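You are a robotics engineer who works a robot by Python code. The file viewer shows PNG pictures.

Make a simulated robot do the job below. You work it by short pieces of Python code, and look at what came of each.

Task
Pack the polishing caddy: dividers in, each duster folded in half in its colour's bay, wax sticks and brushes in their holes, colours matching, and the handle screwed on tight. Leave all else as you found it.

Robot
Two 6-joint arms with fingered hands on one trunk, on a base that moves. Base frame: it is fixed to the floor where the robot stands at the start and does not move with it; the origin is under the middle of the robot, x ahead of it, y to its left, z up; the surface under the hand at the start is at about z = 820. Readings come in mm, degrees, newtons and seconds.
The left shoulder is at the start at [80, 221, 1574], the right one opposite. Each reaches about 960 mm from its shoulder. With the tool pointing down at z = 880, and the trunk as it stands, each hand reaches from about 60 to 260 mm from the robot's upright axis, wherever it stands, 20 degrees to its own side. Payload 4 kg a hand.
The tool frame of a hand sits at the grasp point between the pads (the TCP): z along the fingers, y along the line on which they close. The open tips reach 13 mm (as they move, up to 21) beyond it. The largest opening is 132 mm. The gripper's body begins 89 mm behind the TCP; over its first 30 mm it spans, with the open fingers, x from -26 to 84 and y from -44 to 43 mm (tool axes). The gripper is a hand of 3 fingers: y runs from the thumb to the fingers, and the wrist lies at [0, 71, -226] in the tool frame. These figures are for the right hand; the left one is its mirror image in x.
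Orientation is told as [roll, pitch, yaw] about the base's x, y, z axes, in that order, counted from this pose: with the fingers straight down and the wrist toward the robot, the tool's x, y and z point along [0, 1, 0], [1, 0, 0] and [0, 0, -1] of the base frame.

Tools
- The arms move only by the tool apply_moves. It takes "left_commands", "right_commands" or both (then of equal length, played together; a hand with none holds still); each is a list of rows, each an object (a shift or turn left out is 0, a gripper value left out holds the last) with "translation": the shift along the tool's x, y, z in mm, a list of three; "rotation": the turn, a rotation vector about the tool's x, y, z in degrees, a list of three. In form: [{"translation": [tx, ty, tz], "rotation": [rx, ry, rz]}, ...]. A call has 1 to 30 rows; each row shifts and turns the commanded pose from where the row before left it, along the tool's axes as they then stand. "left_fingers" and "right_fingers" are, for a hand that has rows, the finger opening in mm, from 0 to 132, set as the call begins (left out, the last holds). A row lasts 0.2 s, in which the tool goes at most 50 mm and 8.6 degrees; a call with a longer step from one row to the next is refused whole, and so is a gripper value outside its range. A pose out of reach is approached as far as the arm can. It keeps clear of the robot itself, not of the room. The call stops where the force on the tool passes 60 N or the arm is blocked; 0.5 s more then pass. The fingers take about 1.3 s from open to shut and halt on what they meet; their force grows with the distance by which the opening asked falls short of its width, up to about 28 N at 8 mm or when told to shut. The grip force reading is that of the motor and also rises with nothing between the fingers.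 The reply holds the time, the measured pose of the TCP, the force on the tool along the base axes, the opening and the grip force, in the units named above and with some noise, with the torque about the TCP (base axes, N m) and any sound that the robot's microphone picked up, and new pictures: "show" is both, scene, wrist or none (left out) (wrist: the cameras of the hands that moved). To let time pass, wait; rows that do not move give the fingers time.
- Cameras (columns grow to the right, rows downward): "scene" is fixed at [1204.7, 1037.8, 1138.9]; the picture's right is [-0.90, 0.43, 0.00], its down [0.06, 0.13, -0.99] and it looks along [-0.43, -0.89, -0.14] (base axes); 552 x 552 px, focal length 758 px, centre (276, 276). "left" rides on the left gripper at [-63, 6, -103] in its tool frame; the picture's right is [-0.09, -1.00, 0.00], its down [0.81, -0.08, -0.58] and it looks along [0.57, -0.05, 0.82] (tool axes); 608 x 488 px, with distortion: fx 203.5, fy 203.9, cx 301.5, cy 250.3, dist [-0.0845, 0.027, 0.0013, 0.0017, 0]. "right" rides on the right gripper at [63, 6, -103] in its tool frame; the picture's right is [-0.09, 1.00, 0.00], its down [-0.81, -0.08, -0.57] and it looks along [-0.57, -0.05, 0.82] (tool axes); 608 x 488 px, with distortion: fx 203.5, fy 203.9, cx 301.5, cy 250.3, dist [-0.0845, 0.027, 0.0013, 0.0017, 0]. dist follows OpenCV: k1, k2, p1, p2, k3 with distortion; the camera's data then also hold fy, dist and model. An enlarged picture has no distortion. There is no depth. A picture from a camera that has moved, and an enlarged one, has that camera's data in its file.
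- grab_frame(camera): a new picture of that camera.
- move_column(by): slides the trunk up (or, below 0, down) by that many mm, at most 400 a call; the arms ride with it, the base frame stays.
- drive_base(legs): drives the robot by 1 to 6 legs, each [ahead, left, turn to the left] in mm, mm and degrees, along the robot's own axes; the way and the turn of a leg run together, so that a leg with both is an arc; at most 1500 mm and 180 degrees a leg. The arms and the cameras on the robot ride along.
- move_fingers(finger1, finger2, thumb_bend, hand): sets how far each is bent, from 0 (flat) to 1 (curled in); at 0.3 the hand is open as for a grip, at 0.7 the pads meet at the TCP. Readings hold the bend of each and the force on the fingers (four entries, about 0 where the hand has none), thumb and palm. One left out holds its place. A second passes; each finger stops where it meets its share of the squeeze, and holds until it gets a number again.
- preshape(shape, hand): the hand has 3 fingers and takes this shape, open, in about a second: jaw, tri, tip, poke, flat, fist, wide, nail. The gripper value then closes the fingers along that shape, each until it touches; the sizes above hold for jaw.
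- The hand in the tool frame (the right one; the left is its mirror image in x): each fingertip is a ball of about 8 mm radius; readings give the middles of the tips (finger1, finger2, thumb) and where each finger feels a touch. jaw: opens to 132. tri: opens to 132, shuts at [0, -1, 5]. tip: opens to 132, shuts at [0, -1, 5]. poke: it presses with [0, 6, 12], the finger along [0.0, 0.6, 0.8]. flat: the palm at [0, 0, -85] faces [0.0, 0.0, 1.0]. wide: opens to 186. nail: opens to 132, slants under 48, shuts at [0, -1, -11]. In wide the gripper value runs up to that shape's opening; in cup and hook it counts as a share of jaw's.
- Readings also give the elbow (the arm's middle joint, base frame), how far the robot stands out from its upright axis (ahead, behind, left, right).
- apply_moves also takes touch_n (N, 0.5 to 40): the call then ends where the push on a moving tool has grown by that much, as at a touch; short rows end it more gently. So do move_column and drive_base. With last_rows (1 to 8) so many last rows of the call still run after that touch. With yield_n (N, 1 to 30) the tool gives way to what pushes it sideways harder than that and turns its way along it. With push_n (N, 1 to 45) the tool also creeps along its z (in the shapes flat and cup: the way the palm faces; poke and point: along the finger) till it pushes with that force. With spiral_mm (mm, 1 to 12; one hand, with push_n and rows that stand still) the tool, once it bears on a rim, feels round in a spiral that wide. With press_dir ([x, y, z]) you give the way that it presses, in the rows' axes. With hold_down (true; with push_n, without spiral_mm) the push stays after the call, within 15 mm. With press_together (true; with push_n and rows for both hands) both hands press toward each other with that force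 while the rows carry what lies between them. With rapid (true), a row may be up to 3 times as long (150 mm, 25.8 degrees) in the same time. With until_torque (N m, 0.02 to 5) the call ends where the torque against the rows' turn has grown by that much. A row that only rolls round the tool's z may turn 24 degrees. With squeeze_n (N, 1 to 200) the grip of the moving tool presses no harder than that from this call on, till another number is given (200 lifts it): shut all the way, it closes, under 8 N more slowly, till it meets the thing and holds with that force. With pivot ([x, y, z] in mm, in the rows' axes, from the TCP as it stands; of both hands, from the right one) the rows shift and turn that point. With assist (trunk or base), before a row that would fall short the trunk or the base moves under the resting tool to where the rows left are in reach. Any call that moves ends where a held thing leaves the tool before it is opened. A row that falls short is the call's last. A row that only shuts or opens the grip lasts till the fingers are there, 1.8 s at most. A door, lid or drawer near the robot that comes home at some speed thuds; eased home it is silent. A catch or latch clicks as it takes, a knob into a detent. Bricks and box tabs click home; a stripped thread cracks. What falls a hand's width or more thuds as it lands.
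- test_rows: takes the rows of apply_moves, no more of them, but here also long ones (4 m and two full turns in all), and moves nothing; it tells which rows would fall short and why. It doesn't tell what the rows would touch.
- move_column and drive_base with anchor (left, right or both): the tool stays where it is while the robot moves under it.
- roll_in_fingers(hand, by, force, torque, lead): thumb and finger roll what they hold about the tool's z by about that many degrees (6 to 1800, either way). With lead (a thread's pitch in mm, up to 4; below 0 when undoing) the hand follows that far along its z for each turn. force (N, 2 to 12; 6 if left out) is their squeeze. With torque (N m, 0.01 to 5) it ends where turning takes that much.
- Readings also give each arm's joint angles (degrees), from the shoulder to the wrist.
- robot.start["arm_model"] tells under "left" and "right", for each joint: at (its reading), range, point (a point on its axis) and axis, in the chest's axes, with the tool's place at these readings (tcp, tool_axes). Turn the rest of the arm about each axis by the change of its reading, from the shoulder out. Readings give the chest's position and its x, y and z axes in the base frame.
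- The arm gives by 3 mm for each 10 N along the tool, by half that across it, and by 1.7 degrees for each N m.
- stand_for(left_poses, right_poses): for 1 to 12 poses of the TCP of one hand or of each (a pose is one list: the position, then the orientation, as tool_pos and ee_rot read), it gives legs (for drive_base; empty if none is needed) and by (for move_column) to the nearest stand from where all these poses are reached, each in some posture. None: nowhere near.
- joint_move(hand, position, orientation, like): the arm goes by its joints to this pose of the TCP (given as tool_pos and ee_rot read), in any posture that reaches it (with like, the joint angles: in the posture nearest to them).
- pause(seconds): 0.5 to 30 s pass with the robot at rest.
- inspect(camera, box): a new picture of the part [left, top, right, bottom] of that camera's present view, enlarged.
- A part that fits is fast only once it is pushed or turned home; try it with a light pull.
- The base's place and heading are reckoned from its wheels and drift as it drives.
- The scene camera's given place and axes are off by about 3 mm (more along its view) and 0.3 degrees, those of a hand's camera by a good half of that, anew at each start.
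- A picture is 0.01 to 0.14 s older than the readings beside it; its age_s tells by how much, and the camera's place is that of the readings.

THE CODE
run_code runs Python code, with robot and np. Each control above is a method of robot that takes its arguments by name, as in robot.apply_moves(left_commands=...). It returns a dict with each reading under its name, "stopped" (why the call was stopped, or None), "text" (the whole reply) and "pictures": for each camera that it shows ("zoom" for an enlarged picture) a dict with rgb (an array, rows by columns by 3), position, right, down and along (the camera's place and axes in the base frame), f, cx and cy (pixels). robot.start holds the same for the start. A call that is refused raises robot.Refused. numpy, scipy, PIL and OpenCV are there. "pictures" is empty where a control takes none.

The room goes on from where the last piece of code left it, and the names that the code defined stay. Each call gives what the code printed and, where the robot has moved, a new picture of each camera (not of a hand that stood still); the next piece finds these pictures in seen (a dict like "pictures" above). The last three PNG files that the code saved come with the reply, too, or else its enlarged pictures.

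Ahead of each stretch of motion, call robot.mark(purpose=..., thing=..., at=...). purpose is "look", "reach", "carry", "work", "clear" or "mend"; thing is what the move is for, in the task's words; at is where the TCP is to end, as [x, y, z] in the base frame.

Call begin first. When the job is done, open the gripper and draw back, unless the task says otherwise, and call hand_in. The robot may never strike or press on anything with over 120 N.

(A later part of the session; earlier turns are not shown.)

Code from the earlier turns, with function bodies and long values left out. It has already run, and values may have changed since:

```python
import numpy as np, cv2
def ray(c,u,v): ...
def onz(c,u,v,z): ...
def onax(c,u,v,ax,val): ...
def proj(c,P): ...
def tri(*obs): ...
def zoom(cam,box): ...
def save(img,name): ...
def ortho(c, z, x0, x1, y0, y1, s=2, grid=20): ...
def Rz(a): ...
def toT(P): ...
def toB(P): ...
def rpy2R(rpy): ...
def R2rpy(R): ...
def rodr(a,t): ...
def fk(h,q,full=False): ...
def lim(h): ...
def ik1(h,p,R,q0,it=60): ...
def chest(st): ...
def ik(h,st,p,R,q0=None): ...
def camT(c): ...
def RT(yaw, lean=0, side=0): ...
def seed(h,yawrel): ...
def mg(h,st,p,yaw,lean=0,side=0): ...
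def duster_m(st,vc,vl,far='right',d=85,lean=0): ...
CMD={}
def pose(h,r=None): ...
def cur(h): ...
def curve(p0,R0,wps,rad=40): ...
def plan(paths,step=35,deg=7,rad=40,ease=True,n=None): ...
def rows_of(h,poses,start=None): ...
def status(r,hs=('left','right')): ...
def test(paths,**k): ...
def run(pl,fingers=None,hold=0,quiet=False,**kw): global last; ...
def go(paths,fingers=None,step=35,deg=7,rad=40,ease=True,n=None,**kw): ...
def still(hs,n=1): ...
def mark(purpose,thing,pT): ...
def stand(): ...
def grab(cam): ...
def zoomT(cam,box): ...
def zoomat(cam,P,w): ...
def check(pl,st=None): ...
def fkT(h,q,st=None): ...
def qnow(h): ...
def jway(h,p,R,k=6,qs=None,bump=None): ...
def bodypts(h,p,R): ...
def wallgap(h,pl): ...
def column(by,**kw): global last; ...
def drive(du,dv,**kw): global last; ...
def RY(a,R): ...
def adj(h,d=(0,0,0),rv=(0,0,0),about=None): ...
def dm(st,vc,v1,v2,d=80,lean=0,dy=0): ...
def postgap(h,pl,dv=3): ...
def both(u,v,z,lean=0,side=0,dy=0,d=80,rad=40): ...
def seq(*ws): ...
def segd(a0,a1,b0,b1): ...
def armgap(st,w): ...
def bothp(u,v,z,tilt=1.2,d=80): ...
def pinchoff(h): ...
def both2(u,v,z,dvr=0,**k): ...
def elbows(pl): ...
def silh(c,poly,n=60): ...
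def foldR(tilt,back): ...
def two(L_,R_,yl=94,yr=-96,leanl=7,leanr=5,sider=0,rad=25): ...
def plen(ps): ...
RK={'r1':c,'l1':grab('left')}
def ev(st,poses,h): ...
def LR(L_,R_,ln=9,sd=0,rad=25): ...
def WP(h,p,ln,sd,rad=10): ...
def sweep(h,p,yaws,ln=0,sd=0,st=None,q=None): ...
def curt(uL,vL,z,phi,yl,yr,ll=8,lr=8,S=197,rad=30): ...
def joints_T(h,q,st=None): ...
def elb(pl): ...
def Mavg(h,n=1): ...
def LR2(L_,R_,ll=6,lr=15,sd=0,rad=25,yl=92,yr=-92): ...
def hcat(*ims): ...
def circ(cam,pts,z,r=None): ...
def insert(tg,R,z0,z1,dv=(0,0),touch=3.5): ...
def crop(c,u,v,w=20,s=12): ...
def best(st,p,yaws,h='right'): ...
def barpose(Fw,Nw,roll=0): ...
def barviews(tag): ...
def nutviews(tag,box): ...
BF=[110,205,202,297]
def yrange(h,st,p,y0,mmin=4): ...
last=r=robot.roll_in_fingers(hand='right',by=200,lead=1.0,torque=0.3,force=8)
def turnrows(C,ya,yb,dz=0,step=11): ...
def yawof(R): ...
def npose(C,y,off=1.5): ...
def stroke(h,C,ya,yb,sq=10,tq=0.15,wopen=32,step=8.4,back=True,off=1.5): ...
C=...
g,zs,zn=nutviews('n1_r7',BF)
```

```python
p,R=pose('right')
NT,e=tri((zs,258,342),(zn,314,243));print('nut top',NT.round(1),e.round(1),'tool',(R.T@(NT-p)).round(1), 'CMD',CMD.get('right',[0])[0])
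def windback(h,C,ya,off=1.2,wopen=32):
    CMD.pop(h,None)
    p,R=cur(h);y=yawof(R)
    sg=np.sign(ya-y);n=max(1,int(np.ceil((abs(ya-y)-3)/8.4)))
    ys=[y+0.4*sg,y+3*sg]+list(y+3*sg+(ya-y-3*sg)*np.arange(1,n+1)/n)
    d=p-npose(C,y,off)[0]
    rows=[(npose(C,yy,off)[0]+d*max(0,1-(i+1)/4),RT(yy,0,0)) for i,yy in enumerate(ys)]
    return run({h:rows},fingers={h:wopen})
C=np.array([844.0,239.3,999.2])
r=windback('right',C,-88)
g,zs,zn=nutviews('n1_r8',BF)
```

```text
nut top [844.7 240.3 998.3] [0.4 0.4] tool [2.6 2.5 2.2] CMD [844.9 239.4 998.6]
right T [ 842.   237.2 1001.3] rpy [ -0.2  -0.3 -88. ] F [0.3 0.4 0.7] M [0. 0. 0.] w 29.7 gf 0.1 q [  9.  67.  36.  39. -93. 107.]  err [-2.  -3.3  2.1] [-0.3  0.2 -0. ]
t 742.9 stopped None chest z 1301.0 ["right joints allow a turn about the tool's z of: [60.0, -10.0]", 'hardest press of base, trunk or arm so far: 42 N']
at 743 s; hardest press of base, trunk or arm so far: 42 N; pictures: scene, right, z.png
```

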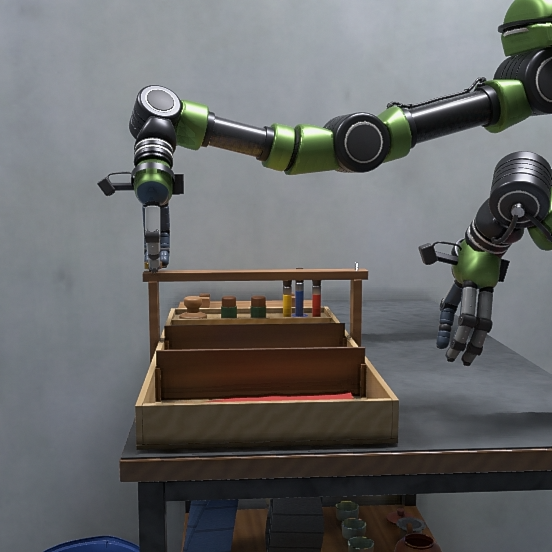

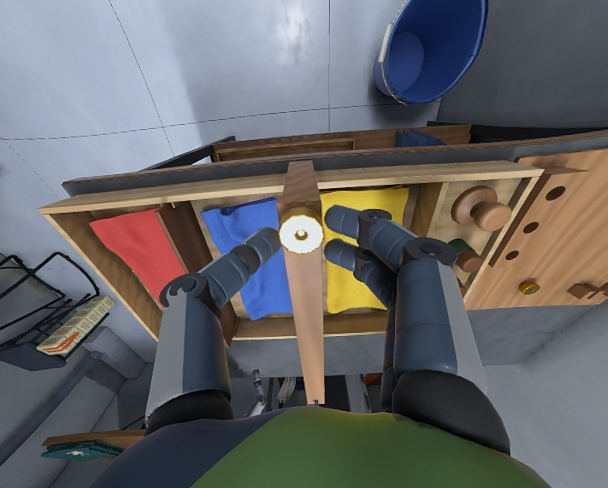

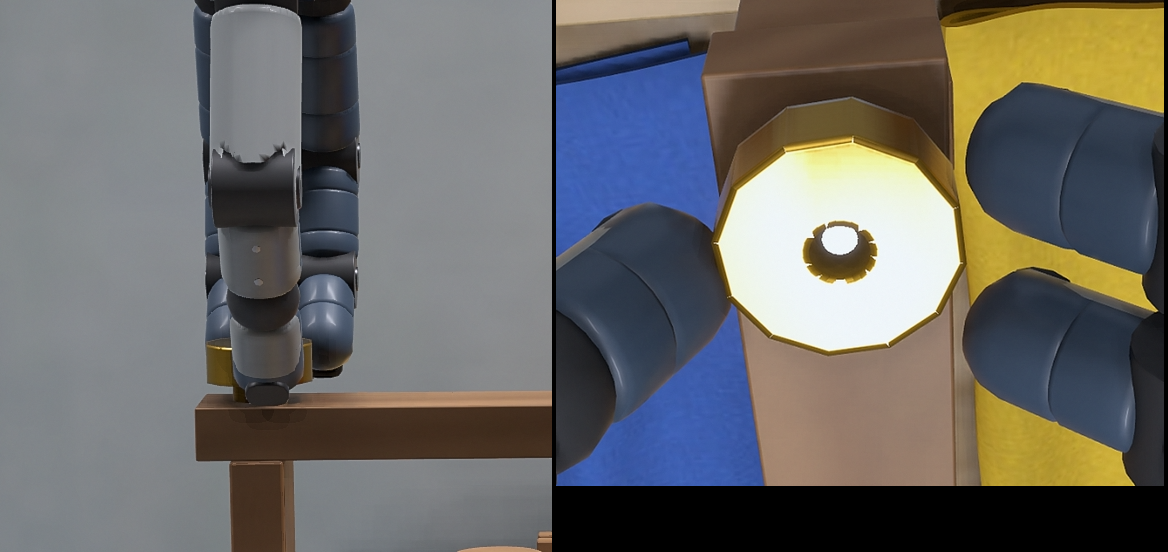

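```python
def tighten(h,d,yb,sq,tq,step=3.5,off=1.2):
    p,R=cur(h);ya=yawof(R);C_=p+off*R[:,1]+np.array(d,float)
    n=int(np.ceil(abs(yb-ya)/step));f=np.arange(1,n+1)/n
    if np.linalg.norm(d)>0.3:
        run({h:[npose(C_,ya,off)]*3},fingers={h:0},squeeze_n=sq,quiet=True)
        print('gripped',pose(h)[0].round(1),last[h+'_finger forces'],last[h+'_fingertips'],'M',last[h+'_moment'])
        rows=[]
    else: rows=[cur(h)]
    rows+=[npose(C_,ya+(yb-ya)*x,off) for x in f]
    r=run({h:rows},fingers={h:0},squeeze_n=sq,until_torque=tq,quiet=True)
    p,R=pose(h)
    print('t %.1f'%r['time_s'],'end',p.round(1),'yaw %.1f'%yawof(R),'F',np.round(toT(r[h+'_ft_force']),1),'M',r[h+'_moment'],'w',r[h+'_grip_width'],r[h+'_finger forces'],r[h+'_fingertips'],r['stopped'])
    print(r['text'][-350:])
    return r
r=tighten('right',(1.6,2.4,-2.2),-148,20,0.3)
g,zs,zn=nutviews('n1_r9',BF);save(crop(zs,265,355,70,7),'c.png')
```

```text
gripped [843.6 239.8 996.2] [7.5, 7.3, 0.0, 0.0, 12.9, 0.0] [[12.0, 18.8, 5.3], [-11.7, 15.3, 4.6], [-0.1, -18.2, 2.8]] M [-0.1, 0.02, 0.0]
t 748.4 end [845.5 241.8 998.6] yaw -147.9 F [0.4 3.  0.8] M [0.03, -0.05, 0.06] w 21.4 [10.7, 6.9, 0.0, 0.0, 20.9, 0.1] [[11.8, 18.6, 4.0], [-12.6, 13.9, 4.1], [-0.1, -18.2, 2.8]] None
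ts allow a turn about the tool's z of: [0.0, -60.0]
trunk travel left (down, up): [-552.0, 288.0]
robot x, y, heading: [65.1, 169.8, 0.1]
stands out: [868.0, 290.0, 306.0, 353.0]
chest position: [73.3, 170.6, 1301.0]
chest axes: [[1.0, 0.0047, -0.0036], [-0.0047, 1.0, 0.0002], [0.0036, -0.0002, 1.0]]
hardest press of base, trunk or arm so far: 42 N
at 748 s; hardest press of base, trunk or arm so far: 42 N; pictures: scene, right, z.png, c.png
```

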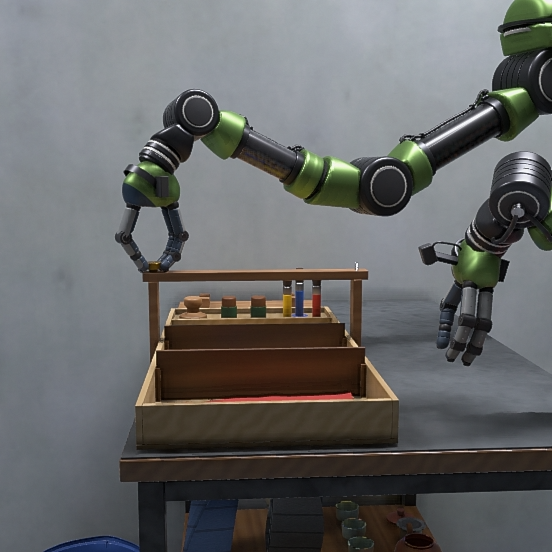

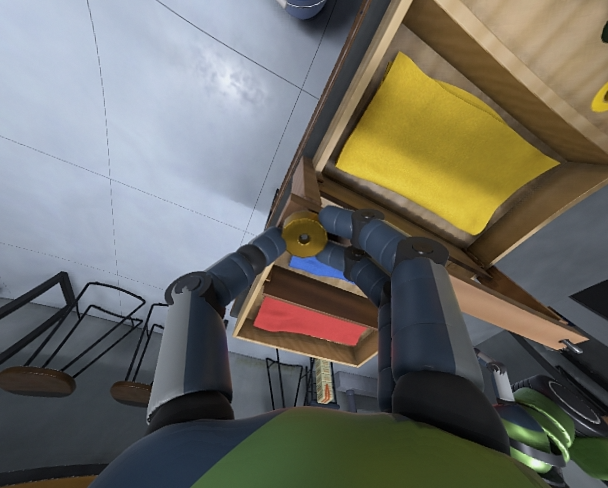

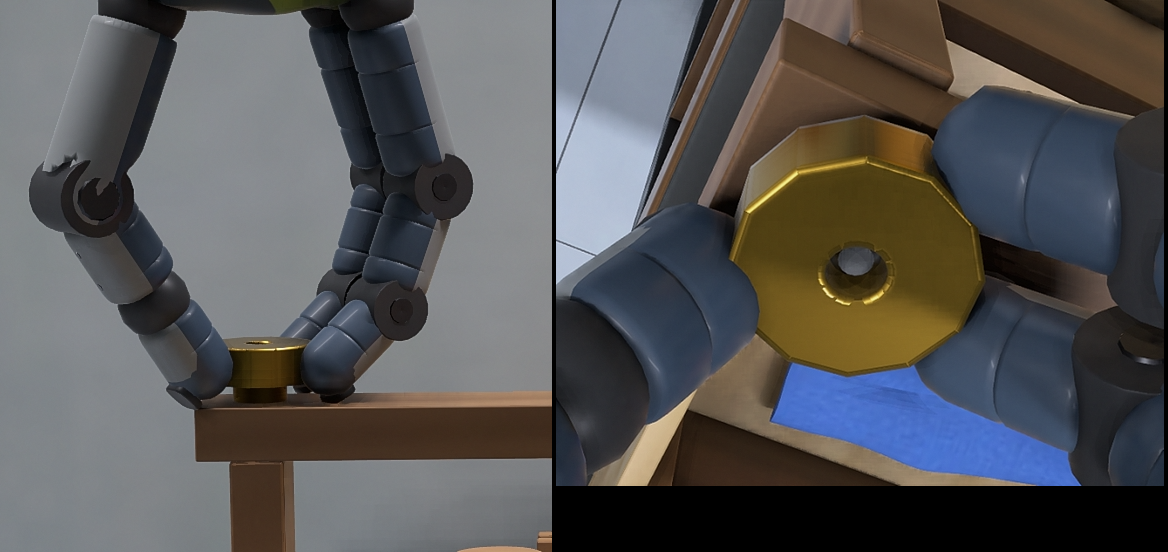

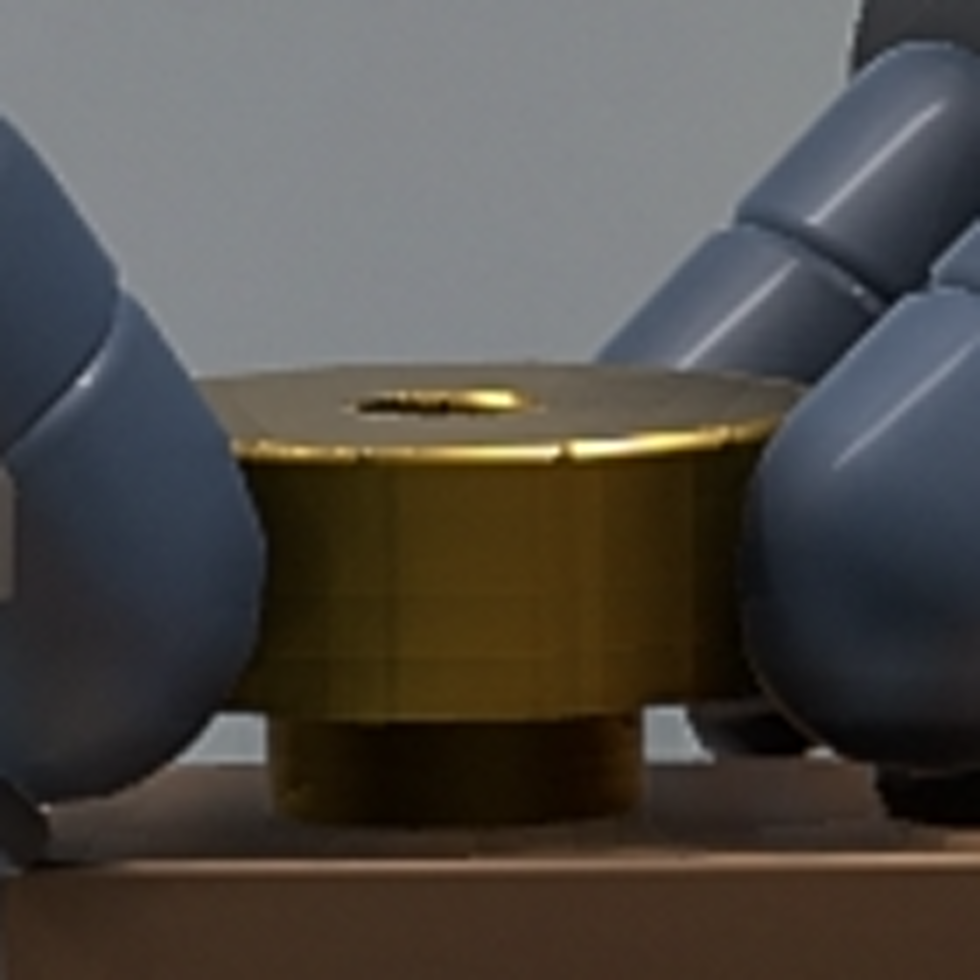

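```python
p,R=cur('right');C=p+1.2*R[:,1]+[0,-0.5,0.8];print(C)
for i in range(3):
    r=stroke('right',C,-86,-148,sq=20,tq=0.25,off=1.2,step=4.5)
    if r['stopped'] or abs(r['right_moment'][2])>0.15:break
print(r['text'][-500:])
g,zs,zn=nutviews('n1_r10',BF);save(crop(zs,265,355,70,7),'c.png')
```

```text
[845.6 241.2 997.8]
t 751.1/756.8 start [ 844.7  240.  1000. ] F 1.3 end [846.9 240.2 997.2] yaw -146.4 F [2.2 0.4 0.3] Mz 0.2 w 20.6 [13.9, 7.9, 0.0, 0.0, 19.2, 0.0] stopped in row 15 (right hand): the torque grew by the amount asked; the commanded pose is now the measured one []
bow: [477.1, -76.7, 1118.9]
right joints allow a turn about the tool's z of: [0.0, -60.0]
trunk travel left (down, up): [-552.0, 288.0]
robot x, y, heading: [65.0, 169.8, 0.1]
stands out: [869.0, 290.0, 306.0, 355.0]
chest position: [73.7, 168.8, 1299.5]
chest axes: [[1.0, 0.0047, -0.0037], [-0.0047, 1.0, 0.0006], [0.0037, -0.0006, 1.0]]
hardest press of base, trunk or arm so far: 42 N
stopped in row 15 (right hand): the torque grew by the amount asked; the commanded pose is now the measured one
at 757 s; hardest press of base, trunk or arm so far: 42 N; pictures: scene, z.png, c.png
```

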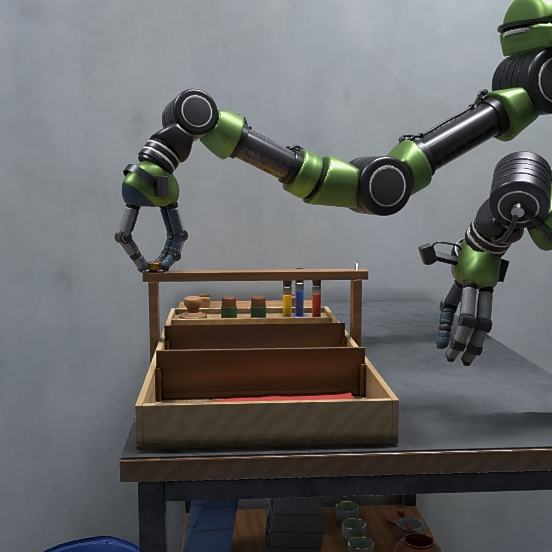

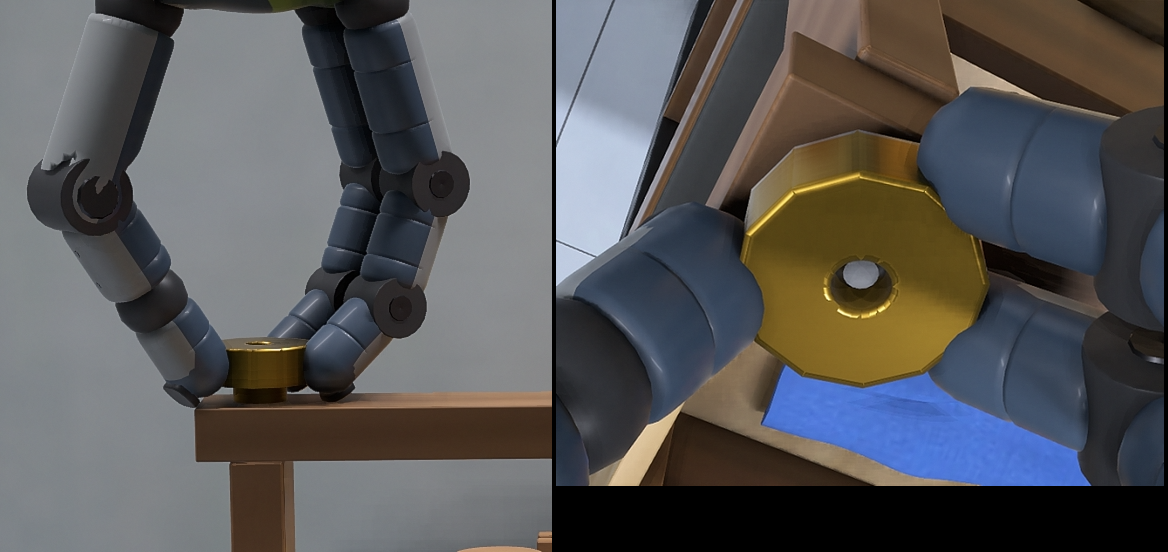

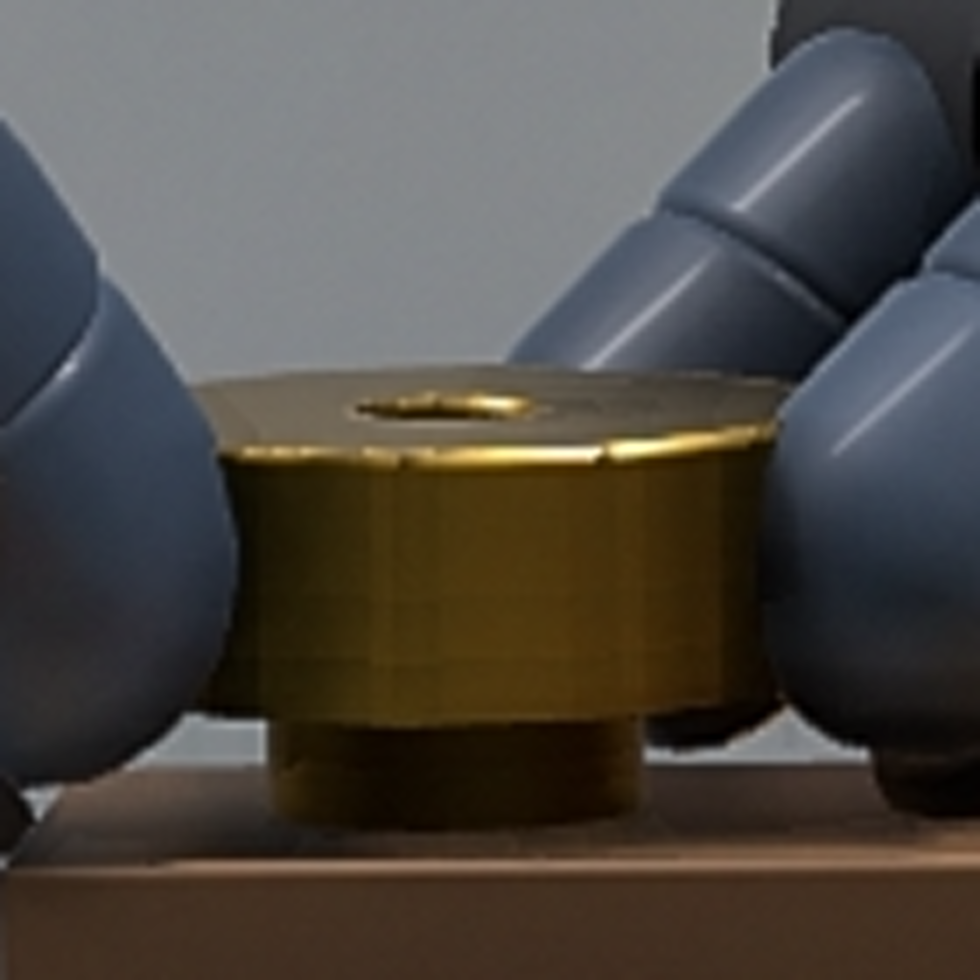

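```python
def nutangle(cam,P):
    # phase (mod 30 deg) of the 12-gon seen from above
    o=ortho(cam,P[2],P[0]-18,P[0]+18,P[1]-18,P[1]+18,12,0);return o
o0=nutangle(zn,(844.6,240,998))
r=windback('right',np.array([845.2,241.0,997.6]),-112)
g,zs,zn=nutviews('n1_r11',BF)
p,R=pose('right');print(p)
```

```text
right T [846.7 242.6 999.6] rpy [   0.2    0.1 -112.4] F [-0.2  1.1 -0.1] M [0. 2. 0.] w 32.3 gf 0.0 q [  8.  60.  50.  31. -84. 130.]  err [1.1 0.4 2. ] [ 0.  -0.2 -0.4]
t 759.1 stopped None chest z 1299.9 ["right joints allow a turn about the tool's z of: [40.0, -30.0]", 'hardest press of base, trunk or arm so far: 42 N']
[846.7 242.6 999.6]
at 759 s; hardest press of base, trunk or arm so far: 42 N; pictures: scene, right, z.png
```

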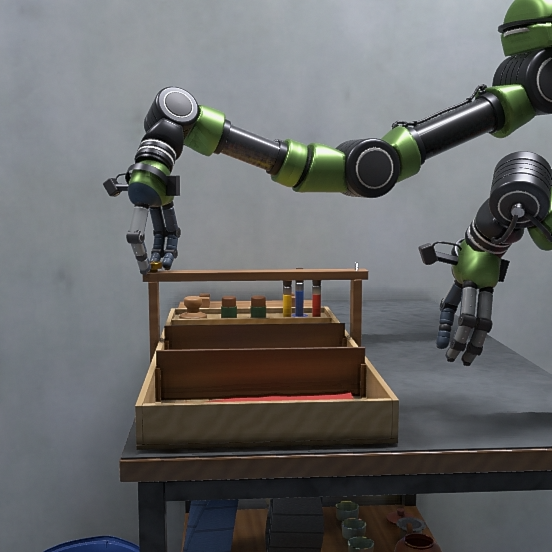

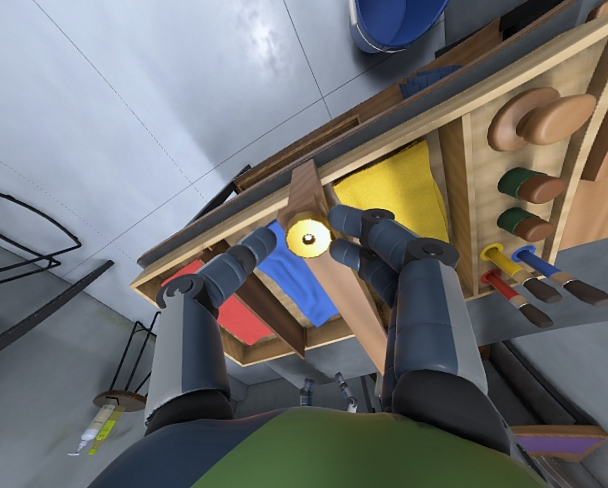

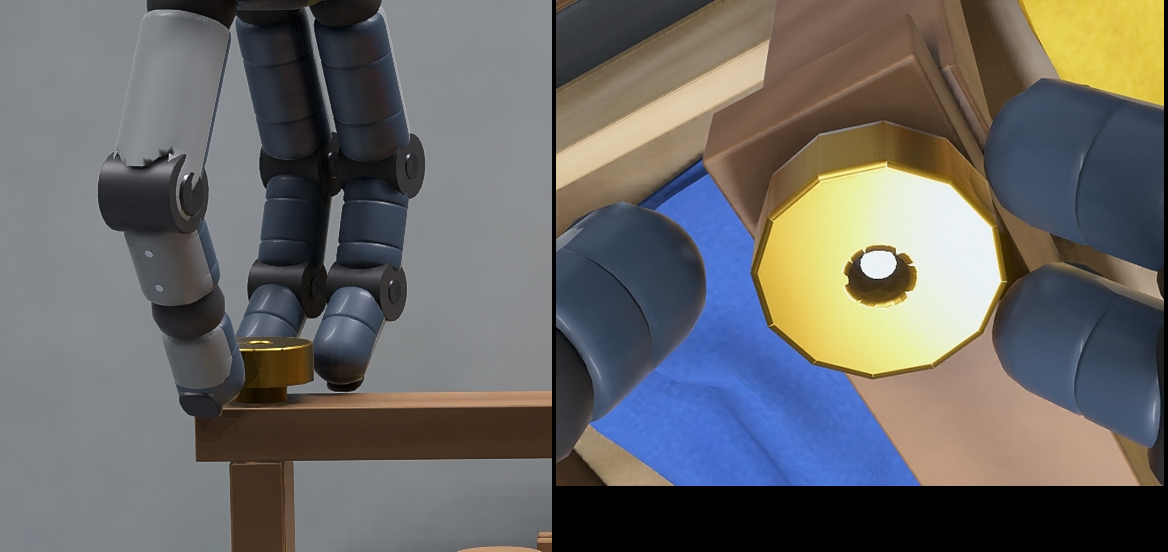

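```python
o0=nutangle(zn,(844.6,240,998))
r=tighten('right',(-1.4,-1.4,-0.6),-146,28,0.45,step=2)
g,zs,zn=nutviews('n1_r12',BF);save(crop(zs,265,355,70,7),'c.png')
save(hcat(o0,nutangle(zn,(844.6,240,998))),'a.png')
```

```text
gripped [844.8 240.7 999.2] [11.9, 9.1, 0.0, 0.0, 21.5, 0.0] [[12.4, 18.3, 6.3], [-12.1, 15.0, 5.3], [0.3, -16.2, 4.2]] M [-0.07, 0.05, 0.05]
t 764.9 end [843.1 242.5 997.8] yaw -130.3 F [-1.   2.2  0.3] M [-0.1, 0.01, 0.36] w 16.7 [23.5, 8.3, 0.0, 0.0, 31.8, 0.0] [[12.4, 18.5, 5.4], [-11.8, 11.6, 3.4], [-0.2, -16.2, 3.1]] stopped in row 11 (right hand): the torque grew by the amount asked; the commanded pose is now the measured one
, heading: [65.1, 169.8, 0.1]
stands out: [863.0, 290.0, 307.0, 346.0]
chest position: [72.3, 170.3, 1299.9]
chest axes: [[1.0, 0.0047, -0.0032], [-0.0047, 1.0, 0.0001], [0.0032, 0.0, 1.0]]
hardest press of base, trunk or arm so far: 42 N
stopped in row 11 (right hand): the torque grew by the amount asked; the commanded pose is now the measured one
at 765 s; hardest press of base, trunk or arm so far: 42 N; pictures: scene, right, z.png, c.png, a.png
```

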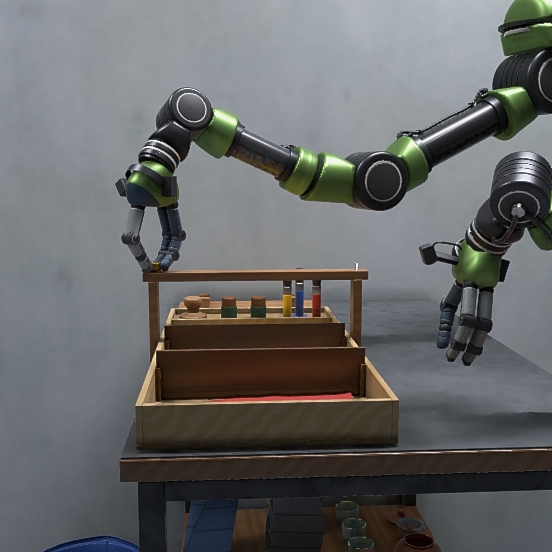

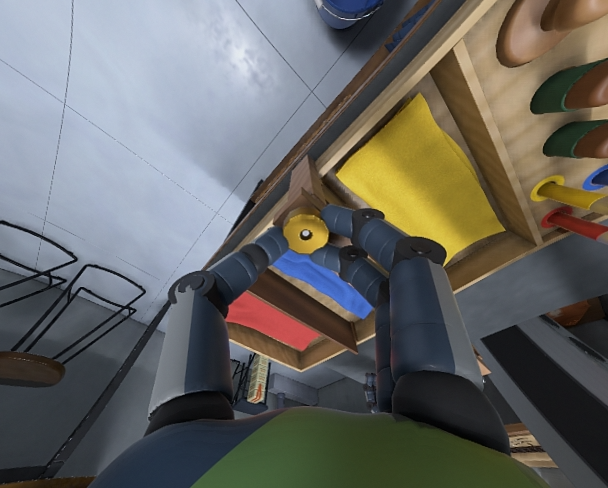

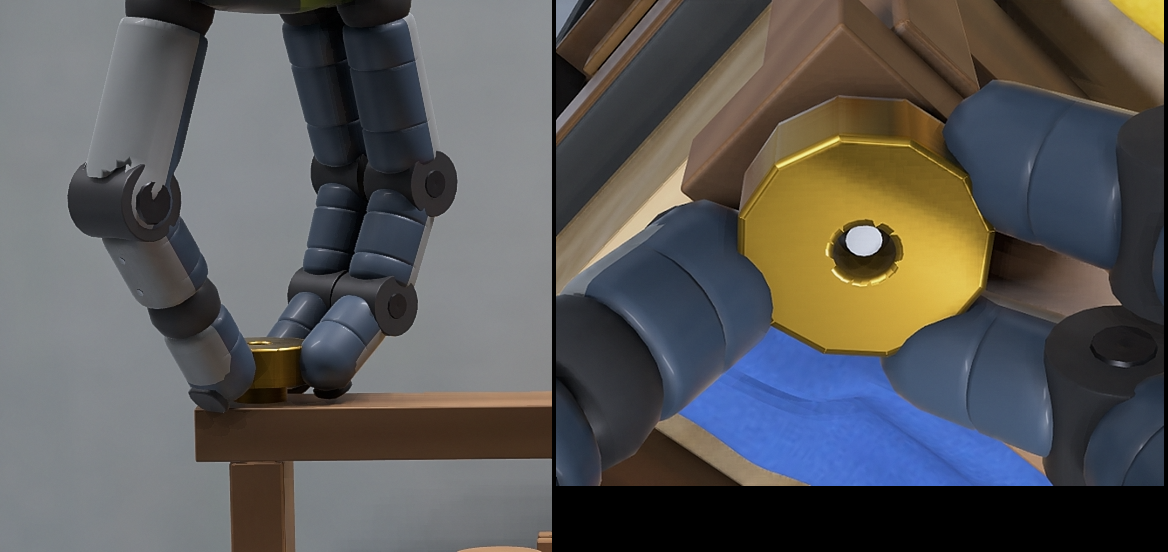

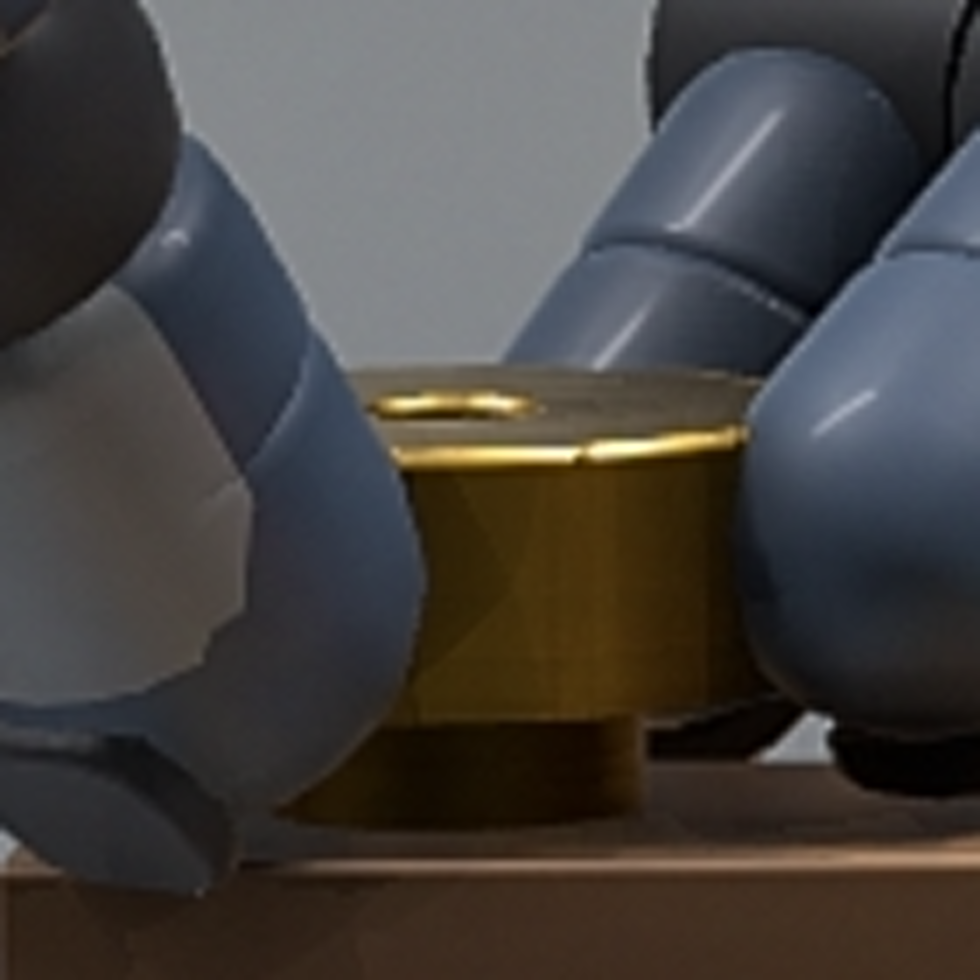

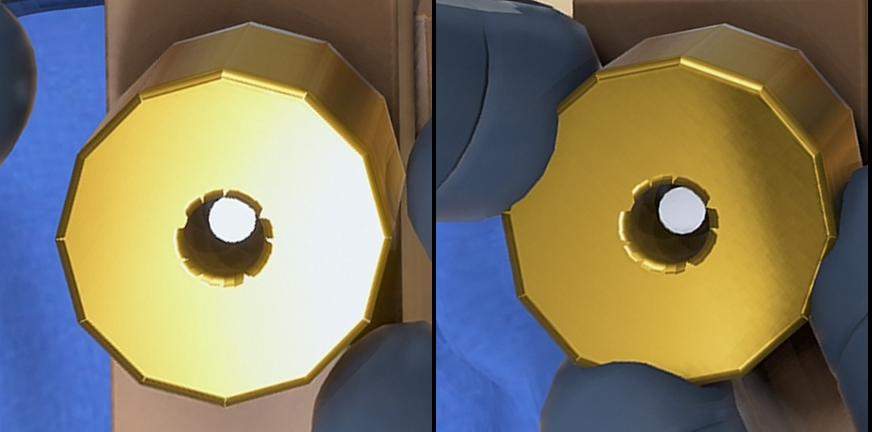

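```python
p0,R0=pose('right')
for ch in (1345,1360,1380):
    s_=(4.8,181.5,21.8,ch)
    print(ch,best(s_,(600,-198,843),(-160,-145,-130,-115)),best(s_,(600,-198,885),(-160,-145,-130,-115)),best(s_,(715,10,1010),(-160,-145,-130,-115)))
for ch in (1560,1580):
    s_=(4.8,181.5,21.8,ch)
    print(ch,best(s_,(527,232,1000),(-140,-135,-130,-90,-60,-55,-50,-45,-40)),best(s_,(527,232,1020),(-90,-70,-60,-55,-50,-45,-40)),best(s_,(600,-198,843+ch-1360),(-160,-145,-130)),best(s_,(565,20,1040),(-120,-100,-80)))
```

```text
1345 [31, 23, 15, 6] [25, 18, 10, 1] [8, 17, 12, 6]
1360 [33, 25, 16, 8] [27, 20, 11, 3] [9, 19, 14, 8]
1380 [36, 28, 19, 10] [30, 22, 14, 5] [10, 22, 16, 10]
1560 [3, 9, 15, 29, 11, 8, 5, 3, 0] [27, 15, 9, 6, 3, 0, -13] [33, 25, 16] [23, 11, -2]
1580 [3, 10, 16, 32, 14, 11, 8, 5, 3] [29, 17, 11, 8, 5, 3, 0] [33, 25, 16] [26, 14, 2]
at 765 s; hardest press of base, trunk or arm so far: 42 N; pictures: none, as the robot has not moved
```

```python
p0,R0=pose('right')
mark('clear','nut',p0+[0,0,75])
r=run({'right':[(p0+[0,0,0.5],R0),(p0+[0,0,2],R0),(p0+[0,0,6],R0)]},fingers={'right':42})
r=column(70)
Rn2=RT(-140,0,0)
W={'right':[((715,10,1015),RT(-136,0,0),90),((601,-197,882),Rn2)]}
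pl=plan(W,step=36);print([np.round(p).tolist() for p,R in pl['right']]);check(pl,(4.8,181.5,21.8,stand()[3]));elb(pl)
mark('reach','nut',(601,-197,882))
r=run(pl)
g=grab('right');RK['n2_pre']=g
zn=zoomat('right',np.array([600,-198,842.]),90);RK['n2_prez']=zn;save(zn['rgb'],'z.png')
```

```text
right T [ 843.3  241.6 1003.8] rpy [   0.1   -0.1 -131.1] F [ 0.4  0.9 -0.8] M [1. 3. 1.] w 43.2 gf 0.0 q [  6.  57.  58.  21. -80. 150.]  err [ 0.2 -0.9  0. ] [ 0.1  0.  -0.8]
t 766.9 stopped None chest z 1299.9 ["right joints allow a turn about the tool's z of: [20.0, -50.0]", 'hardest press of base, trunk or arm so far: 42 N']
left T [418.2 407.6 969.5] rpy [-14.9   0.5  91.9] F [-0.1 -0.4 -0.3] M [-2.  2.  1.] w 57.4 gf 0.1 q [ -13.    6.  123.   46. -112.  102.] 
right T [ 844.8  241.6 1071.6] rpy [   0.1   -0.2 -131.1] F [ 0.4 -0.6  0.1] M [ 3. -1.  1.] w 43.2 gf 0.0 q [  6.  57.  58.  21. -80. 150.]  err [ 1.8 -0.9 -2.2] [ 0.1  0.1 -0.8]
t 768.5 stopped None chest z 1370.8 ['hardest press of base, trunk or arm so far: 42 N']
[[838.0, 233.0, 1071.0], [826.0, 211.0, 1066.0], [810.0, 182.0, 1059.0], [794.0, 154.0, 1051.0], [778.0, 125.0, 1044.0], [763.0, 97.0, 1037.0], [747.0, 68.0, 1029.0], [732.0, 40.0, 1020.0], [716.0, 12.0, 1009.0], [701.0, -15.0, 996.0], [687.0, -41.0, 982.0], [673.0, -67.0, 966.0], [659.0, -92.0, 949.0], [645.0, -118.0, 933.0], [631.0, -143.0, 916.0], [616.0, -169.0, 900.0], [606.0, -188.0, 888.0], [601.0, -197.0, 882.0]]
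right [23, 23, 23, 23, 23, 21, 20, 19, 18, 17, 17, 17, 18, 18, 18, 18, 19, 19] q end [ 55.  14.  98.  38. -96. 117.]
right elbow v [93, 82, 67, 53, 38, 25, 12, 0, -11, -20, -29, -36, -42, -48, -53, -57, -61, -63]
right T [ 598.8 -194.9  879.2] rpy [  -0.1    0.  -140.5] F [-0.3  0.4 -0.1] M [ 1.  3. -1.] w 42.9 gf 0.0 q [ 55.  14.  98.  38. -96. 117.]  err [-2.2  2.1 -2.8] [ 0.1  0.1 -0.5]
t 773.2 stopped None chest z 1370.6 ["right joints allow a turn about the tool's z of: [50.0, -30.0]", 'hardest press of base, trunk or arm so far: 42 N']
at 773 s; hardest press of base, trunk or arm so far: 42 N; pictures: scene, right, left, z.png
```

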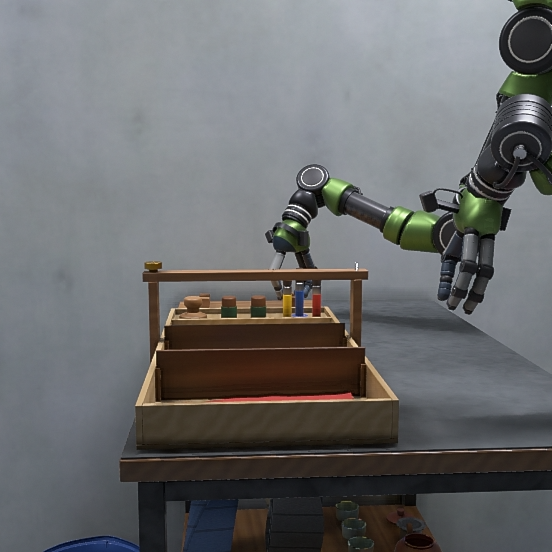

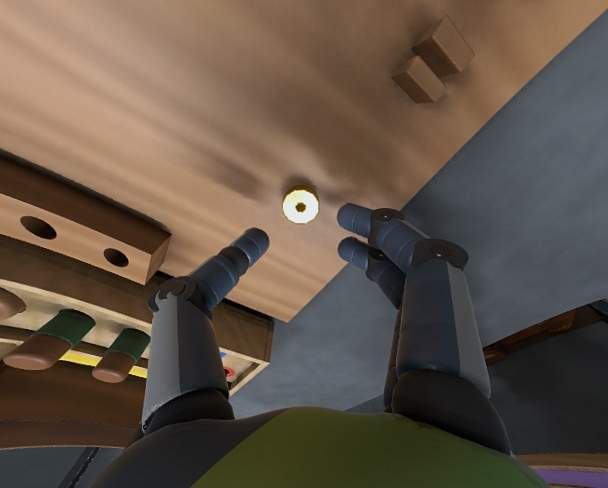

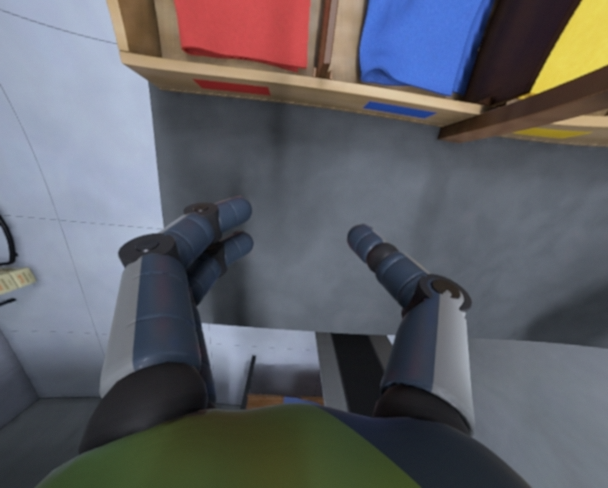

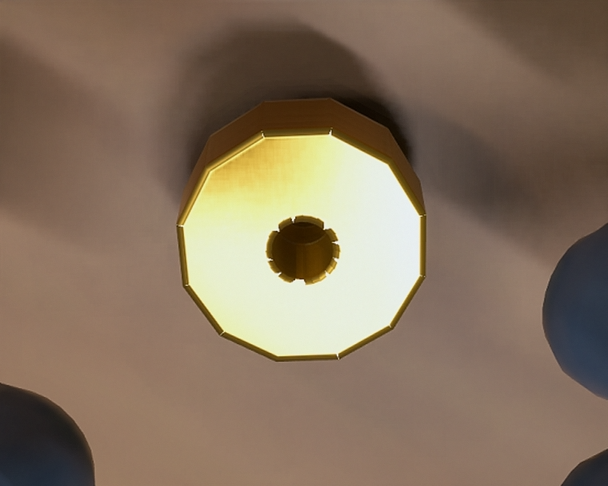

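```python
for z in (840,841.5,843): print(z,onz(zn,303,250,z).round(1),np.linalg.norm(onz(zn,177,225,z)-onz(zn,425,277,z)).round(1))
N2=onz(zn,303,250,841.5);tgt=N2[:2]-1.0*Rn2[:2,1]
p,R=pose('right');pc,Rc=cur('right');err=p-pc
mark('reach','nut',(tgt[0],tgt[1],843))
t=tgt-0.7*err[:2]
r=go({'right':[((t[0],t[1],866),Rn2,8),((t[0],t[1],854),Rn2)]},step=12)
e=tgt-pose('right')[0][:2];t=t+0.8*e
r=run({'right':[(np.array([t[0],t[1],z]),Rn2) for z in np.arange(852,837,-1.5)]},touch_n=2)
print(tgt,last['right_fingertips'],last['right_finger forces'])
zn=zoomT('right',[250,190,360,278]);save(zn['rgb'],'z.png')
```

```text
840 [ 599.9 -197.5  840. ] 28.4
841.5 [ 600.2 -198.   841.5] 28.1
843 [ 600.6 -198.6  843. ] 27.8
right T [ 598.2 -196.   851.2] rpy [  -0.1    0.  -140.5] F [ 1.2 -0.2  0.3] M [-0. -4.  1.] w 42.9 gf 0.0 q [ 55.  13.  94.  38. -92. 114.]  err [-4.4  2.8 -2.8] [ 0.1  0.1 -0.5]
t 774.3 stopped None chest z 1370.6 ["right joints allow a turn about the tool's z of: [50.0, -40.0]", 'hardest press of base, trunk or arm so far: 42 N']
right T [ 601.6 -196.6  842.2] rpy [  -0.1    0.  -140.5] F [0.6 1.1 0.8] M [-4.  4.  0.] w 42.9 gf 0.1 q [ 55.  13.  93.  38. -91. 114.] 
t 776.6 stopped stopped in row 9 (right hand): the force on the tool changed by as much as was asked; the commanded pose now lies on the row's line, as far along as the tool got chest z 1370.6 ["right joints allow a turn about the tool's z of: [50.0, -40.0]", 'hardest press of base, trunk or arm so far: 42 N', "stopped in row 9 (right hand): the force on the tool changed by as much as was asked; the commanded pose now lies on the row's line, as far along as the tool got"]
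[ 601.  -197.4] [[12.7, 29.2, 5.0], [-12.5, 30.1, 4.3], [-0.3, -29.9, 3.2]] [0.7, 0.0, 0.0, 0.0, 0.0, 0.0]
at 777 s; hardest press of base, trunk or arm so far: 42 N; pictures: scene, right, z.png
```

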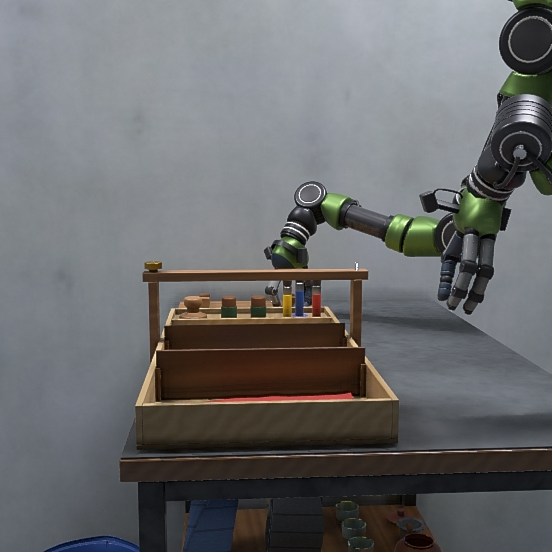

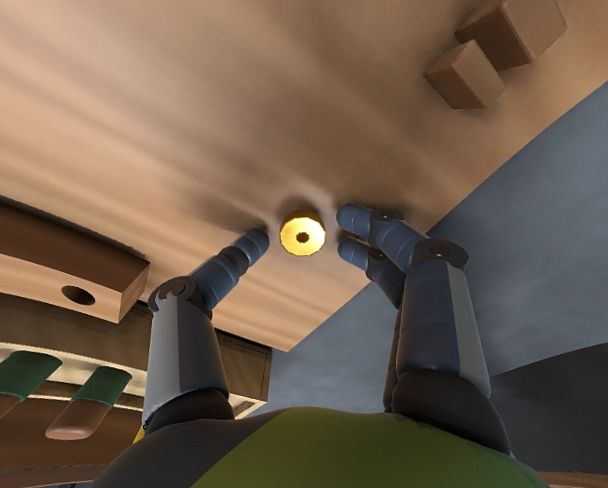

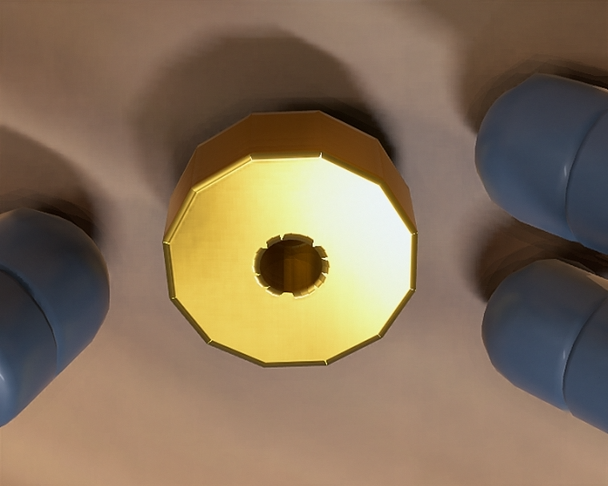

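```python
p,R=pose('right')
r=run({'right':[(p+[0,0,0.3],R)]*5},fingers={'right':0},squeeze_n=12)
print(last['right_fingertips'],last['right_finger forces'])
if r['right_grip_force']>5 and 15<r['right_grip_width']<26:
    mark('carry','nut',p+[0,0,209])
    r=column(209)
    print(last['right_fingertips'],last['right_finger forces'])
    Rn=RT(-56,0,0)
    W={'right':[((562,30,1045),RT(-108,0,0),80),((529,222,1024),RT(-60,0,0),10),((527.5,231,1017),Rn)]}
    pl=plan(W,step=35,deg=7.5);print([np.round(p).tolist() for p,R in pl['right']]);check(pl,(4.8,181.5,21.8,stand()[3]));elb(pl)
zn=zoomT('right',[250,190,360,278]);save(zn['rgb'],'z.png')
```

```text
right T [ 601.4 -196.2  842.7] rpy [  -0.1    0.  -140.5] F [-1.  -0.4  2.2] M [ 2.  5. -1.] w 21.0 gf 2.2 q [ 55.  13.  93.  38. -91. 114.]  err [-0.2  0.3  0.2] [0. 0. 0.]
t 778.2 stopped None chest z 1370.6 ["right joints allow a turn about the tool's z of: [50.0, -40.0]", 'hardest press of base, trunk or arm so far: 42 N']
[[12.4, 21.1, 5.0], [-12.6, 13.2, 6.2], [0.7, -21.0, 4.2]] [0.0, 3.1, 0.1, 0.0, 0.6, 0.0]
at 778 s; hardest press of base, trunk or arm so far: 42 N; pictures: scene, right, z.png
```

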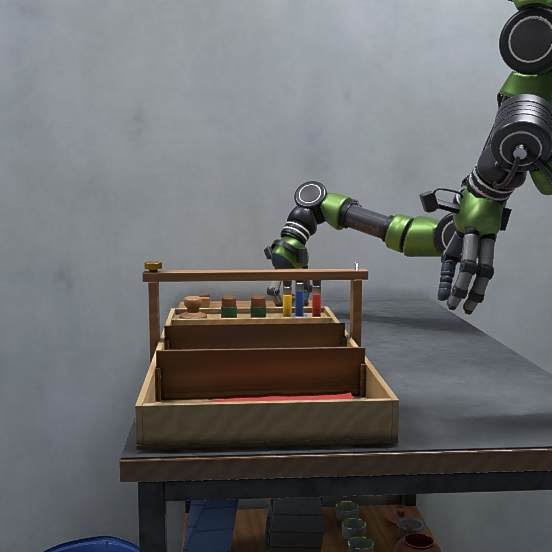

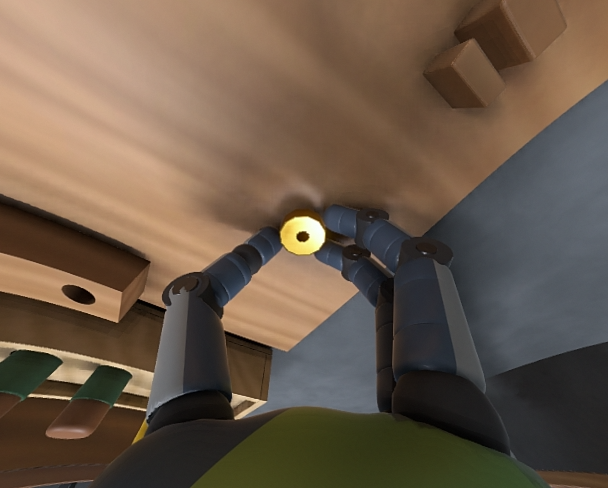

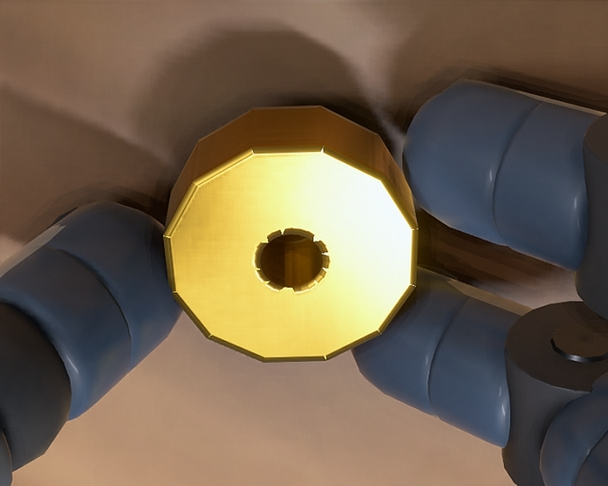

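```python
p,R=cur('right')
r=run({'right':[(p+[0,0,0.8],R)]*4},fingers={'right':0},squeeze_n=14)
print(last['right_fingertips'],last['right_finger forces'],last.get('right_touch'))
zn=zoomT('right',[250,190,360,278]);save(zn['rgb'],'z.png')
```

```text
right T [ 600.  -195.4  843.8] rpy [  -0.1    0.  -140.5] F [-0.2  0.6  0.5] M [-1.  1.  4.] w 20.1 gf 13.8 q [ 55.  13.  93.  38. -91. 114.]  err [-1.7  1.2  0.5] [0. 0. 0.]
t 779.2 stopped None chest z 1370.6 ["right joints allow a turn about the tool's z of: [50.0, -40.0]", 'hardest press of base, trunk or arm so far: 42 N']
[[12.0, 19.5, 4.4], [-12.3, 12.7, 5.1], [0.5, -18.3, 3.0]] [6.1, 5.1, 0.0, 0.0, 11.4, 0.0] [[9.8, 12.1, 4.0], [-8.3, 7.7, 4.8], [0.0, -12.2, 2.7]]
at 779 s; hardest press of base, trunk or arm so far: 42 N; pictures: scene, z.png
```

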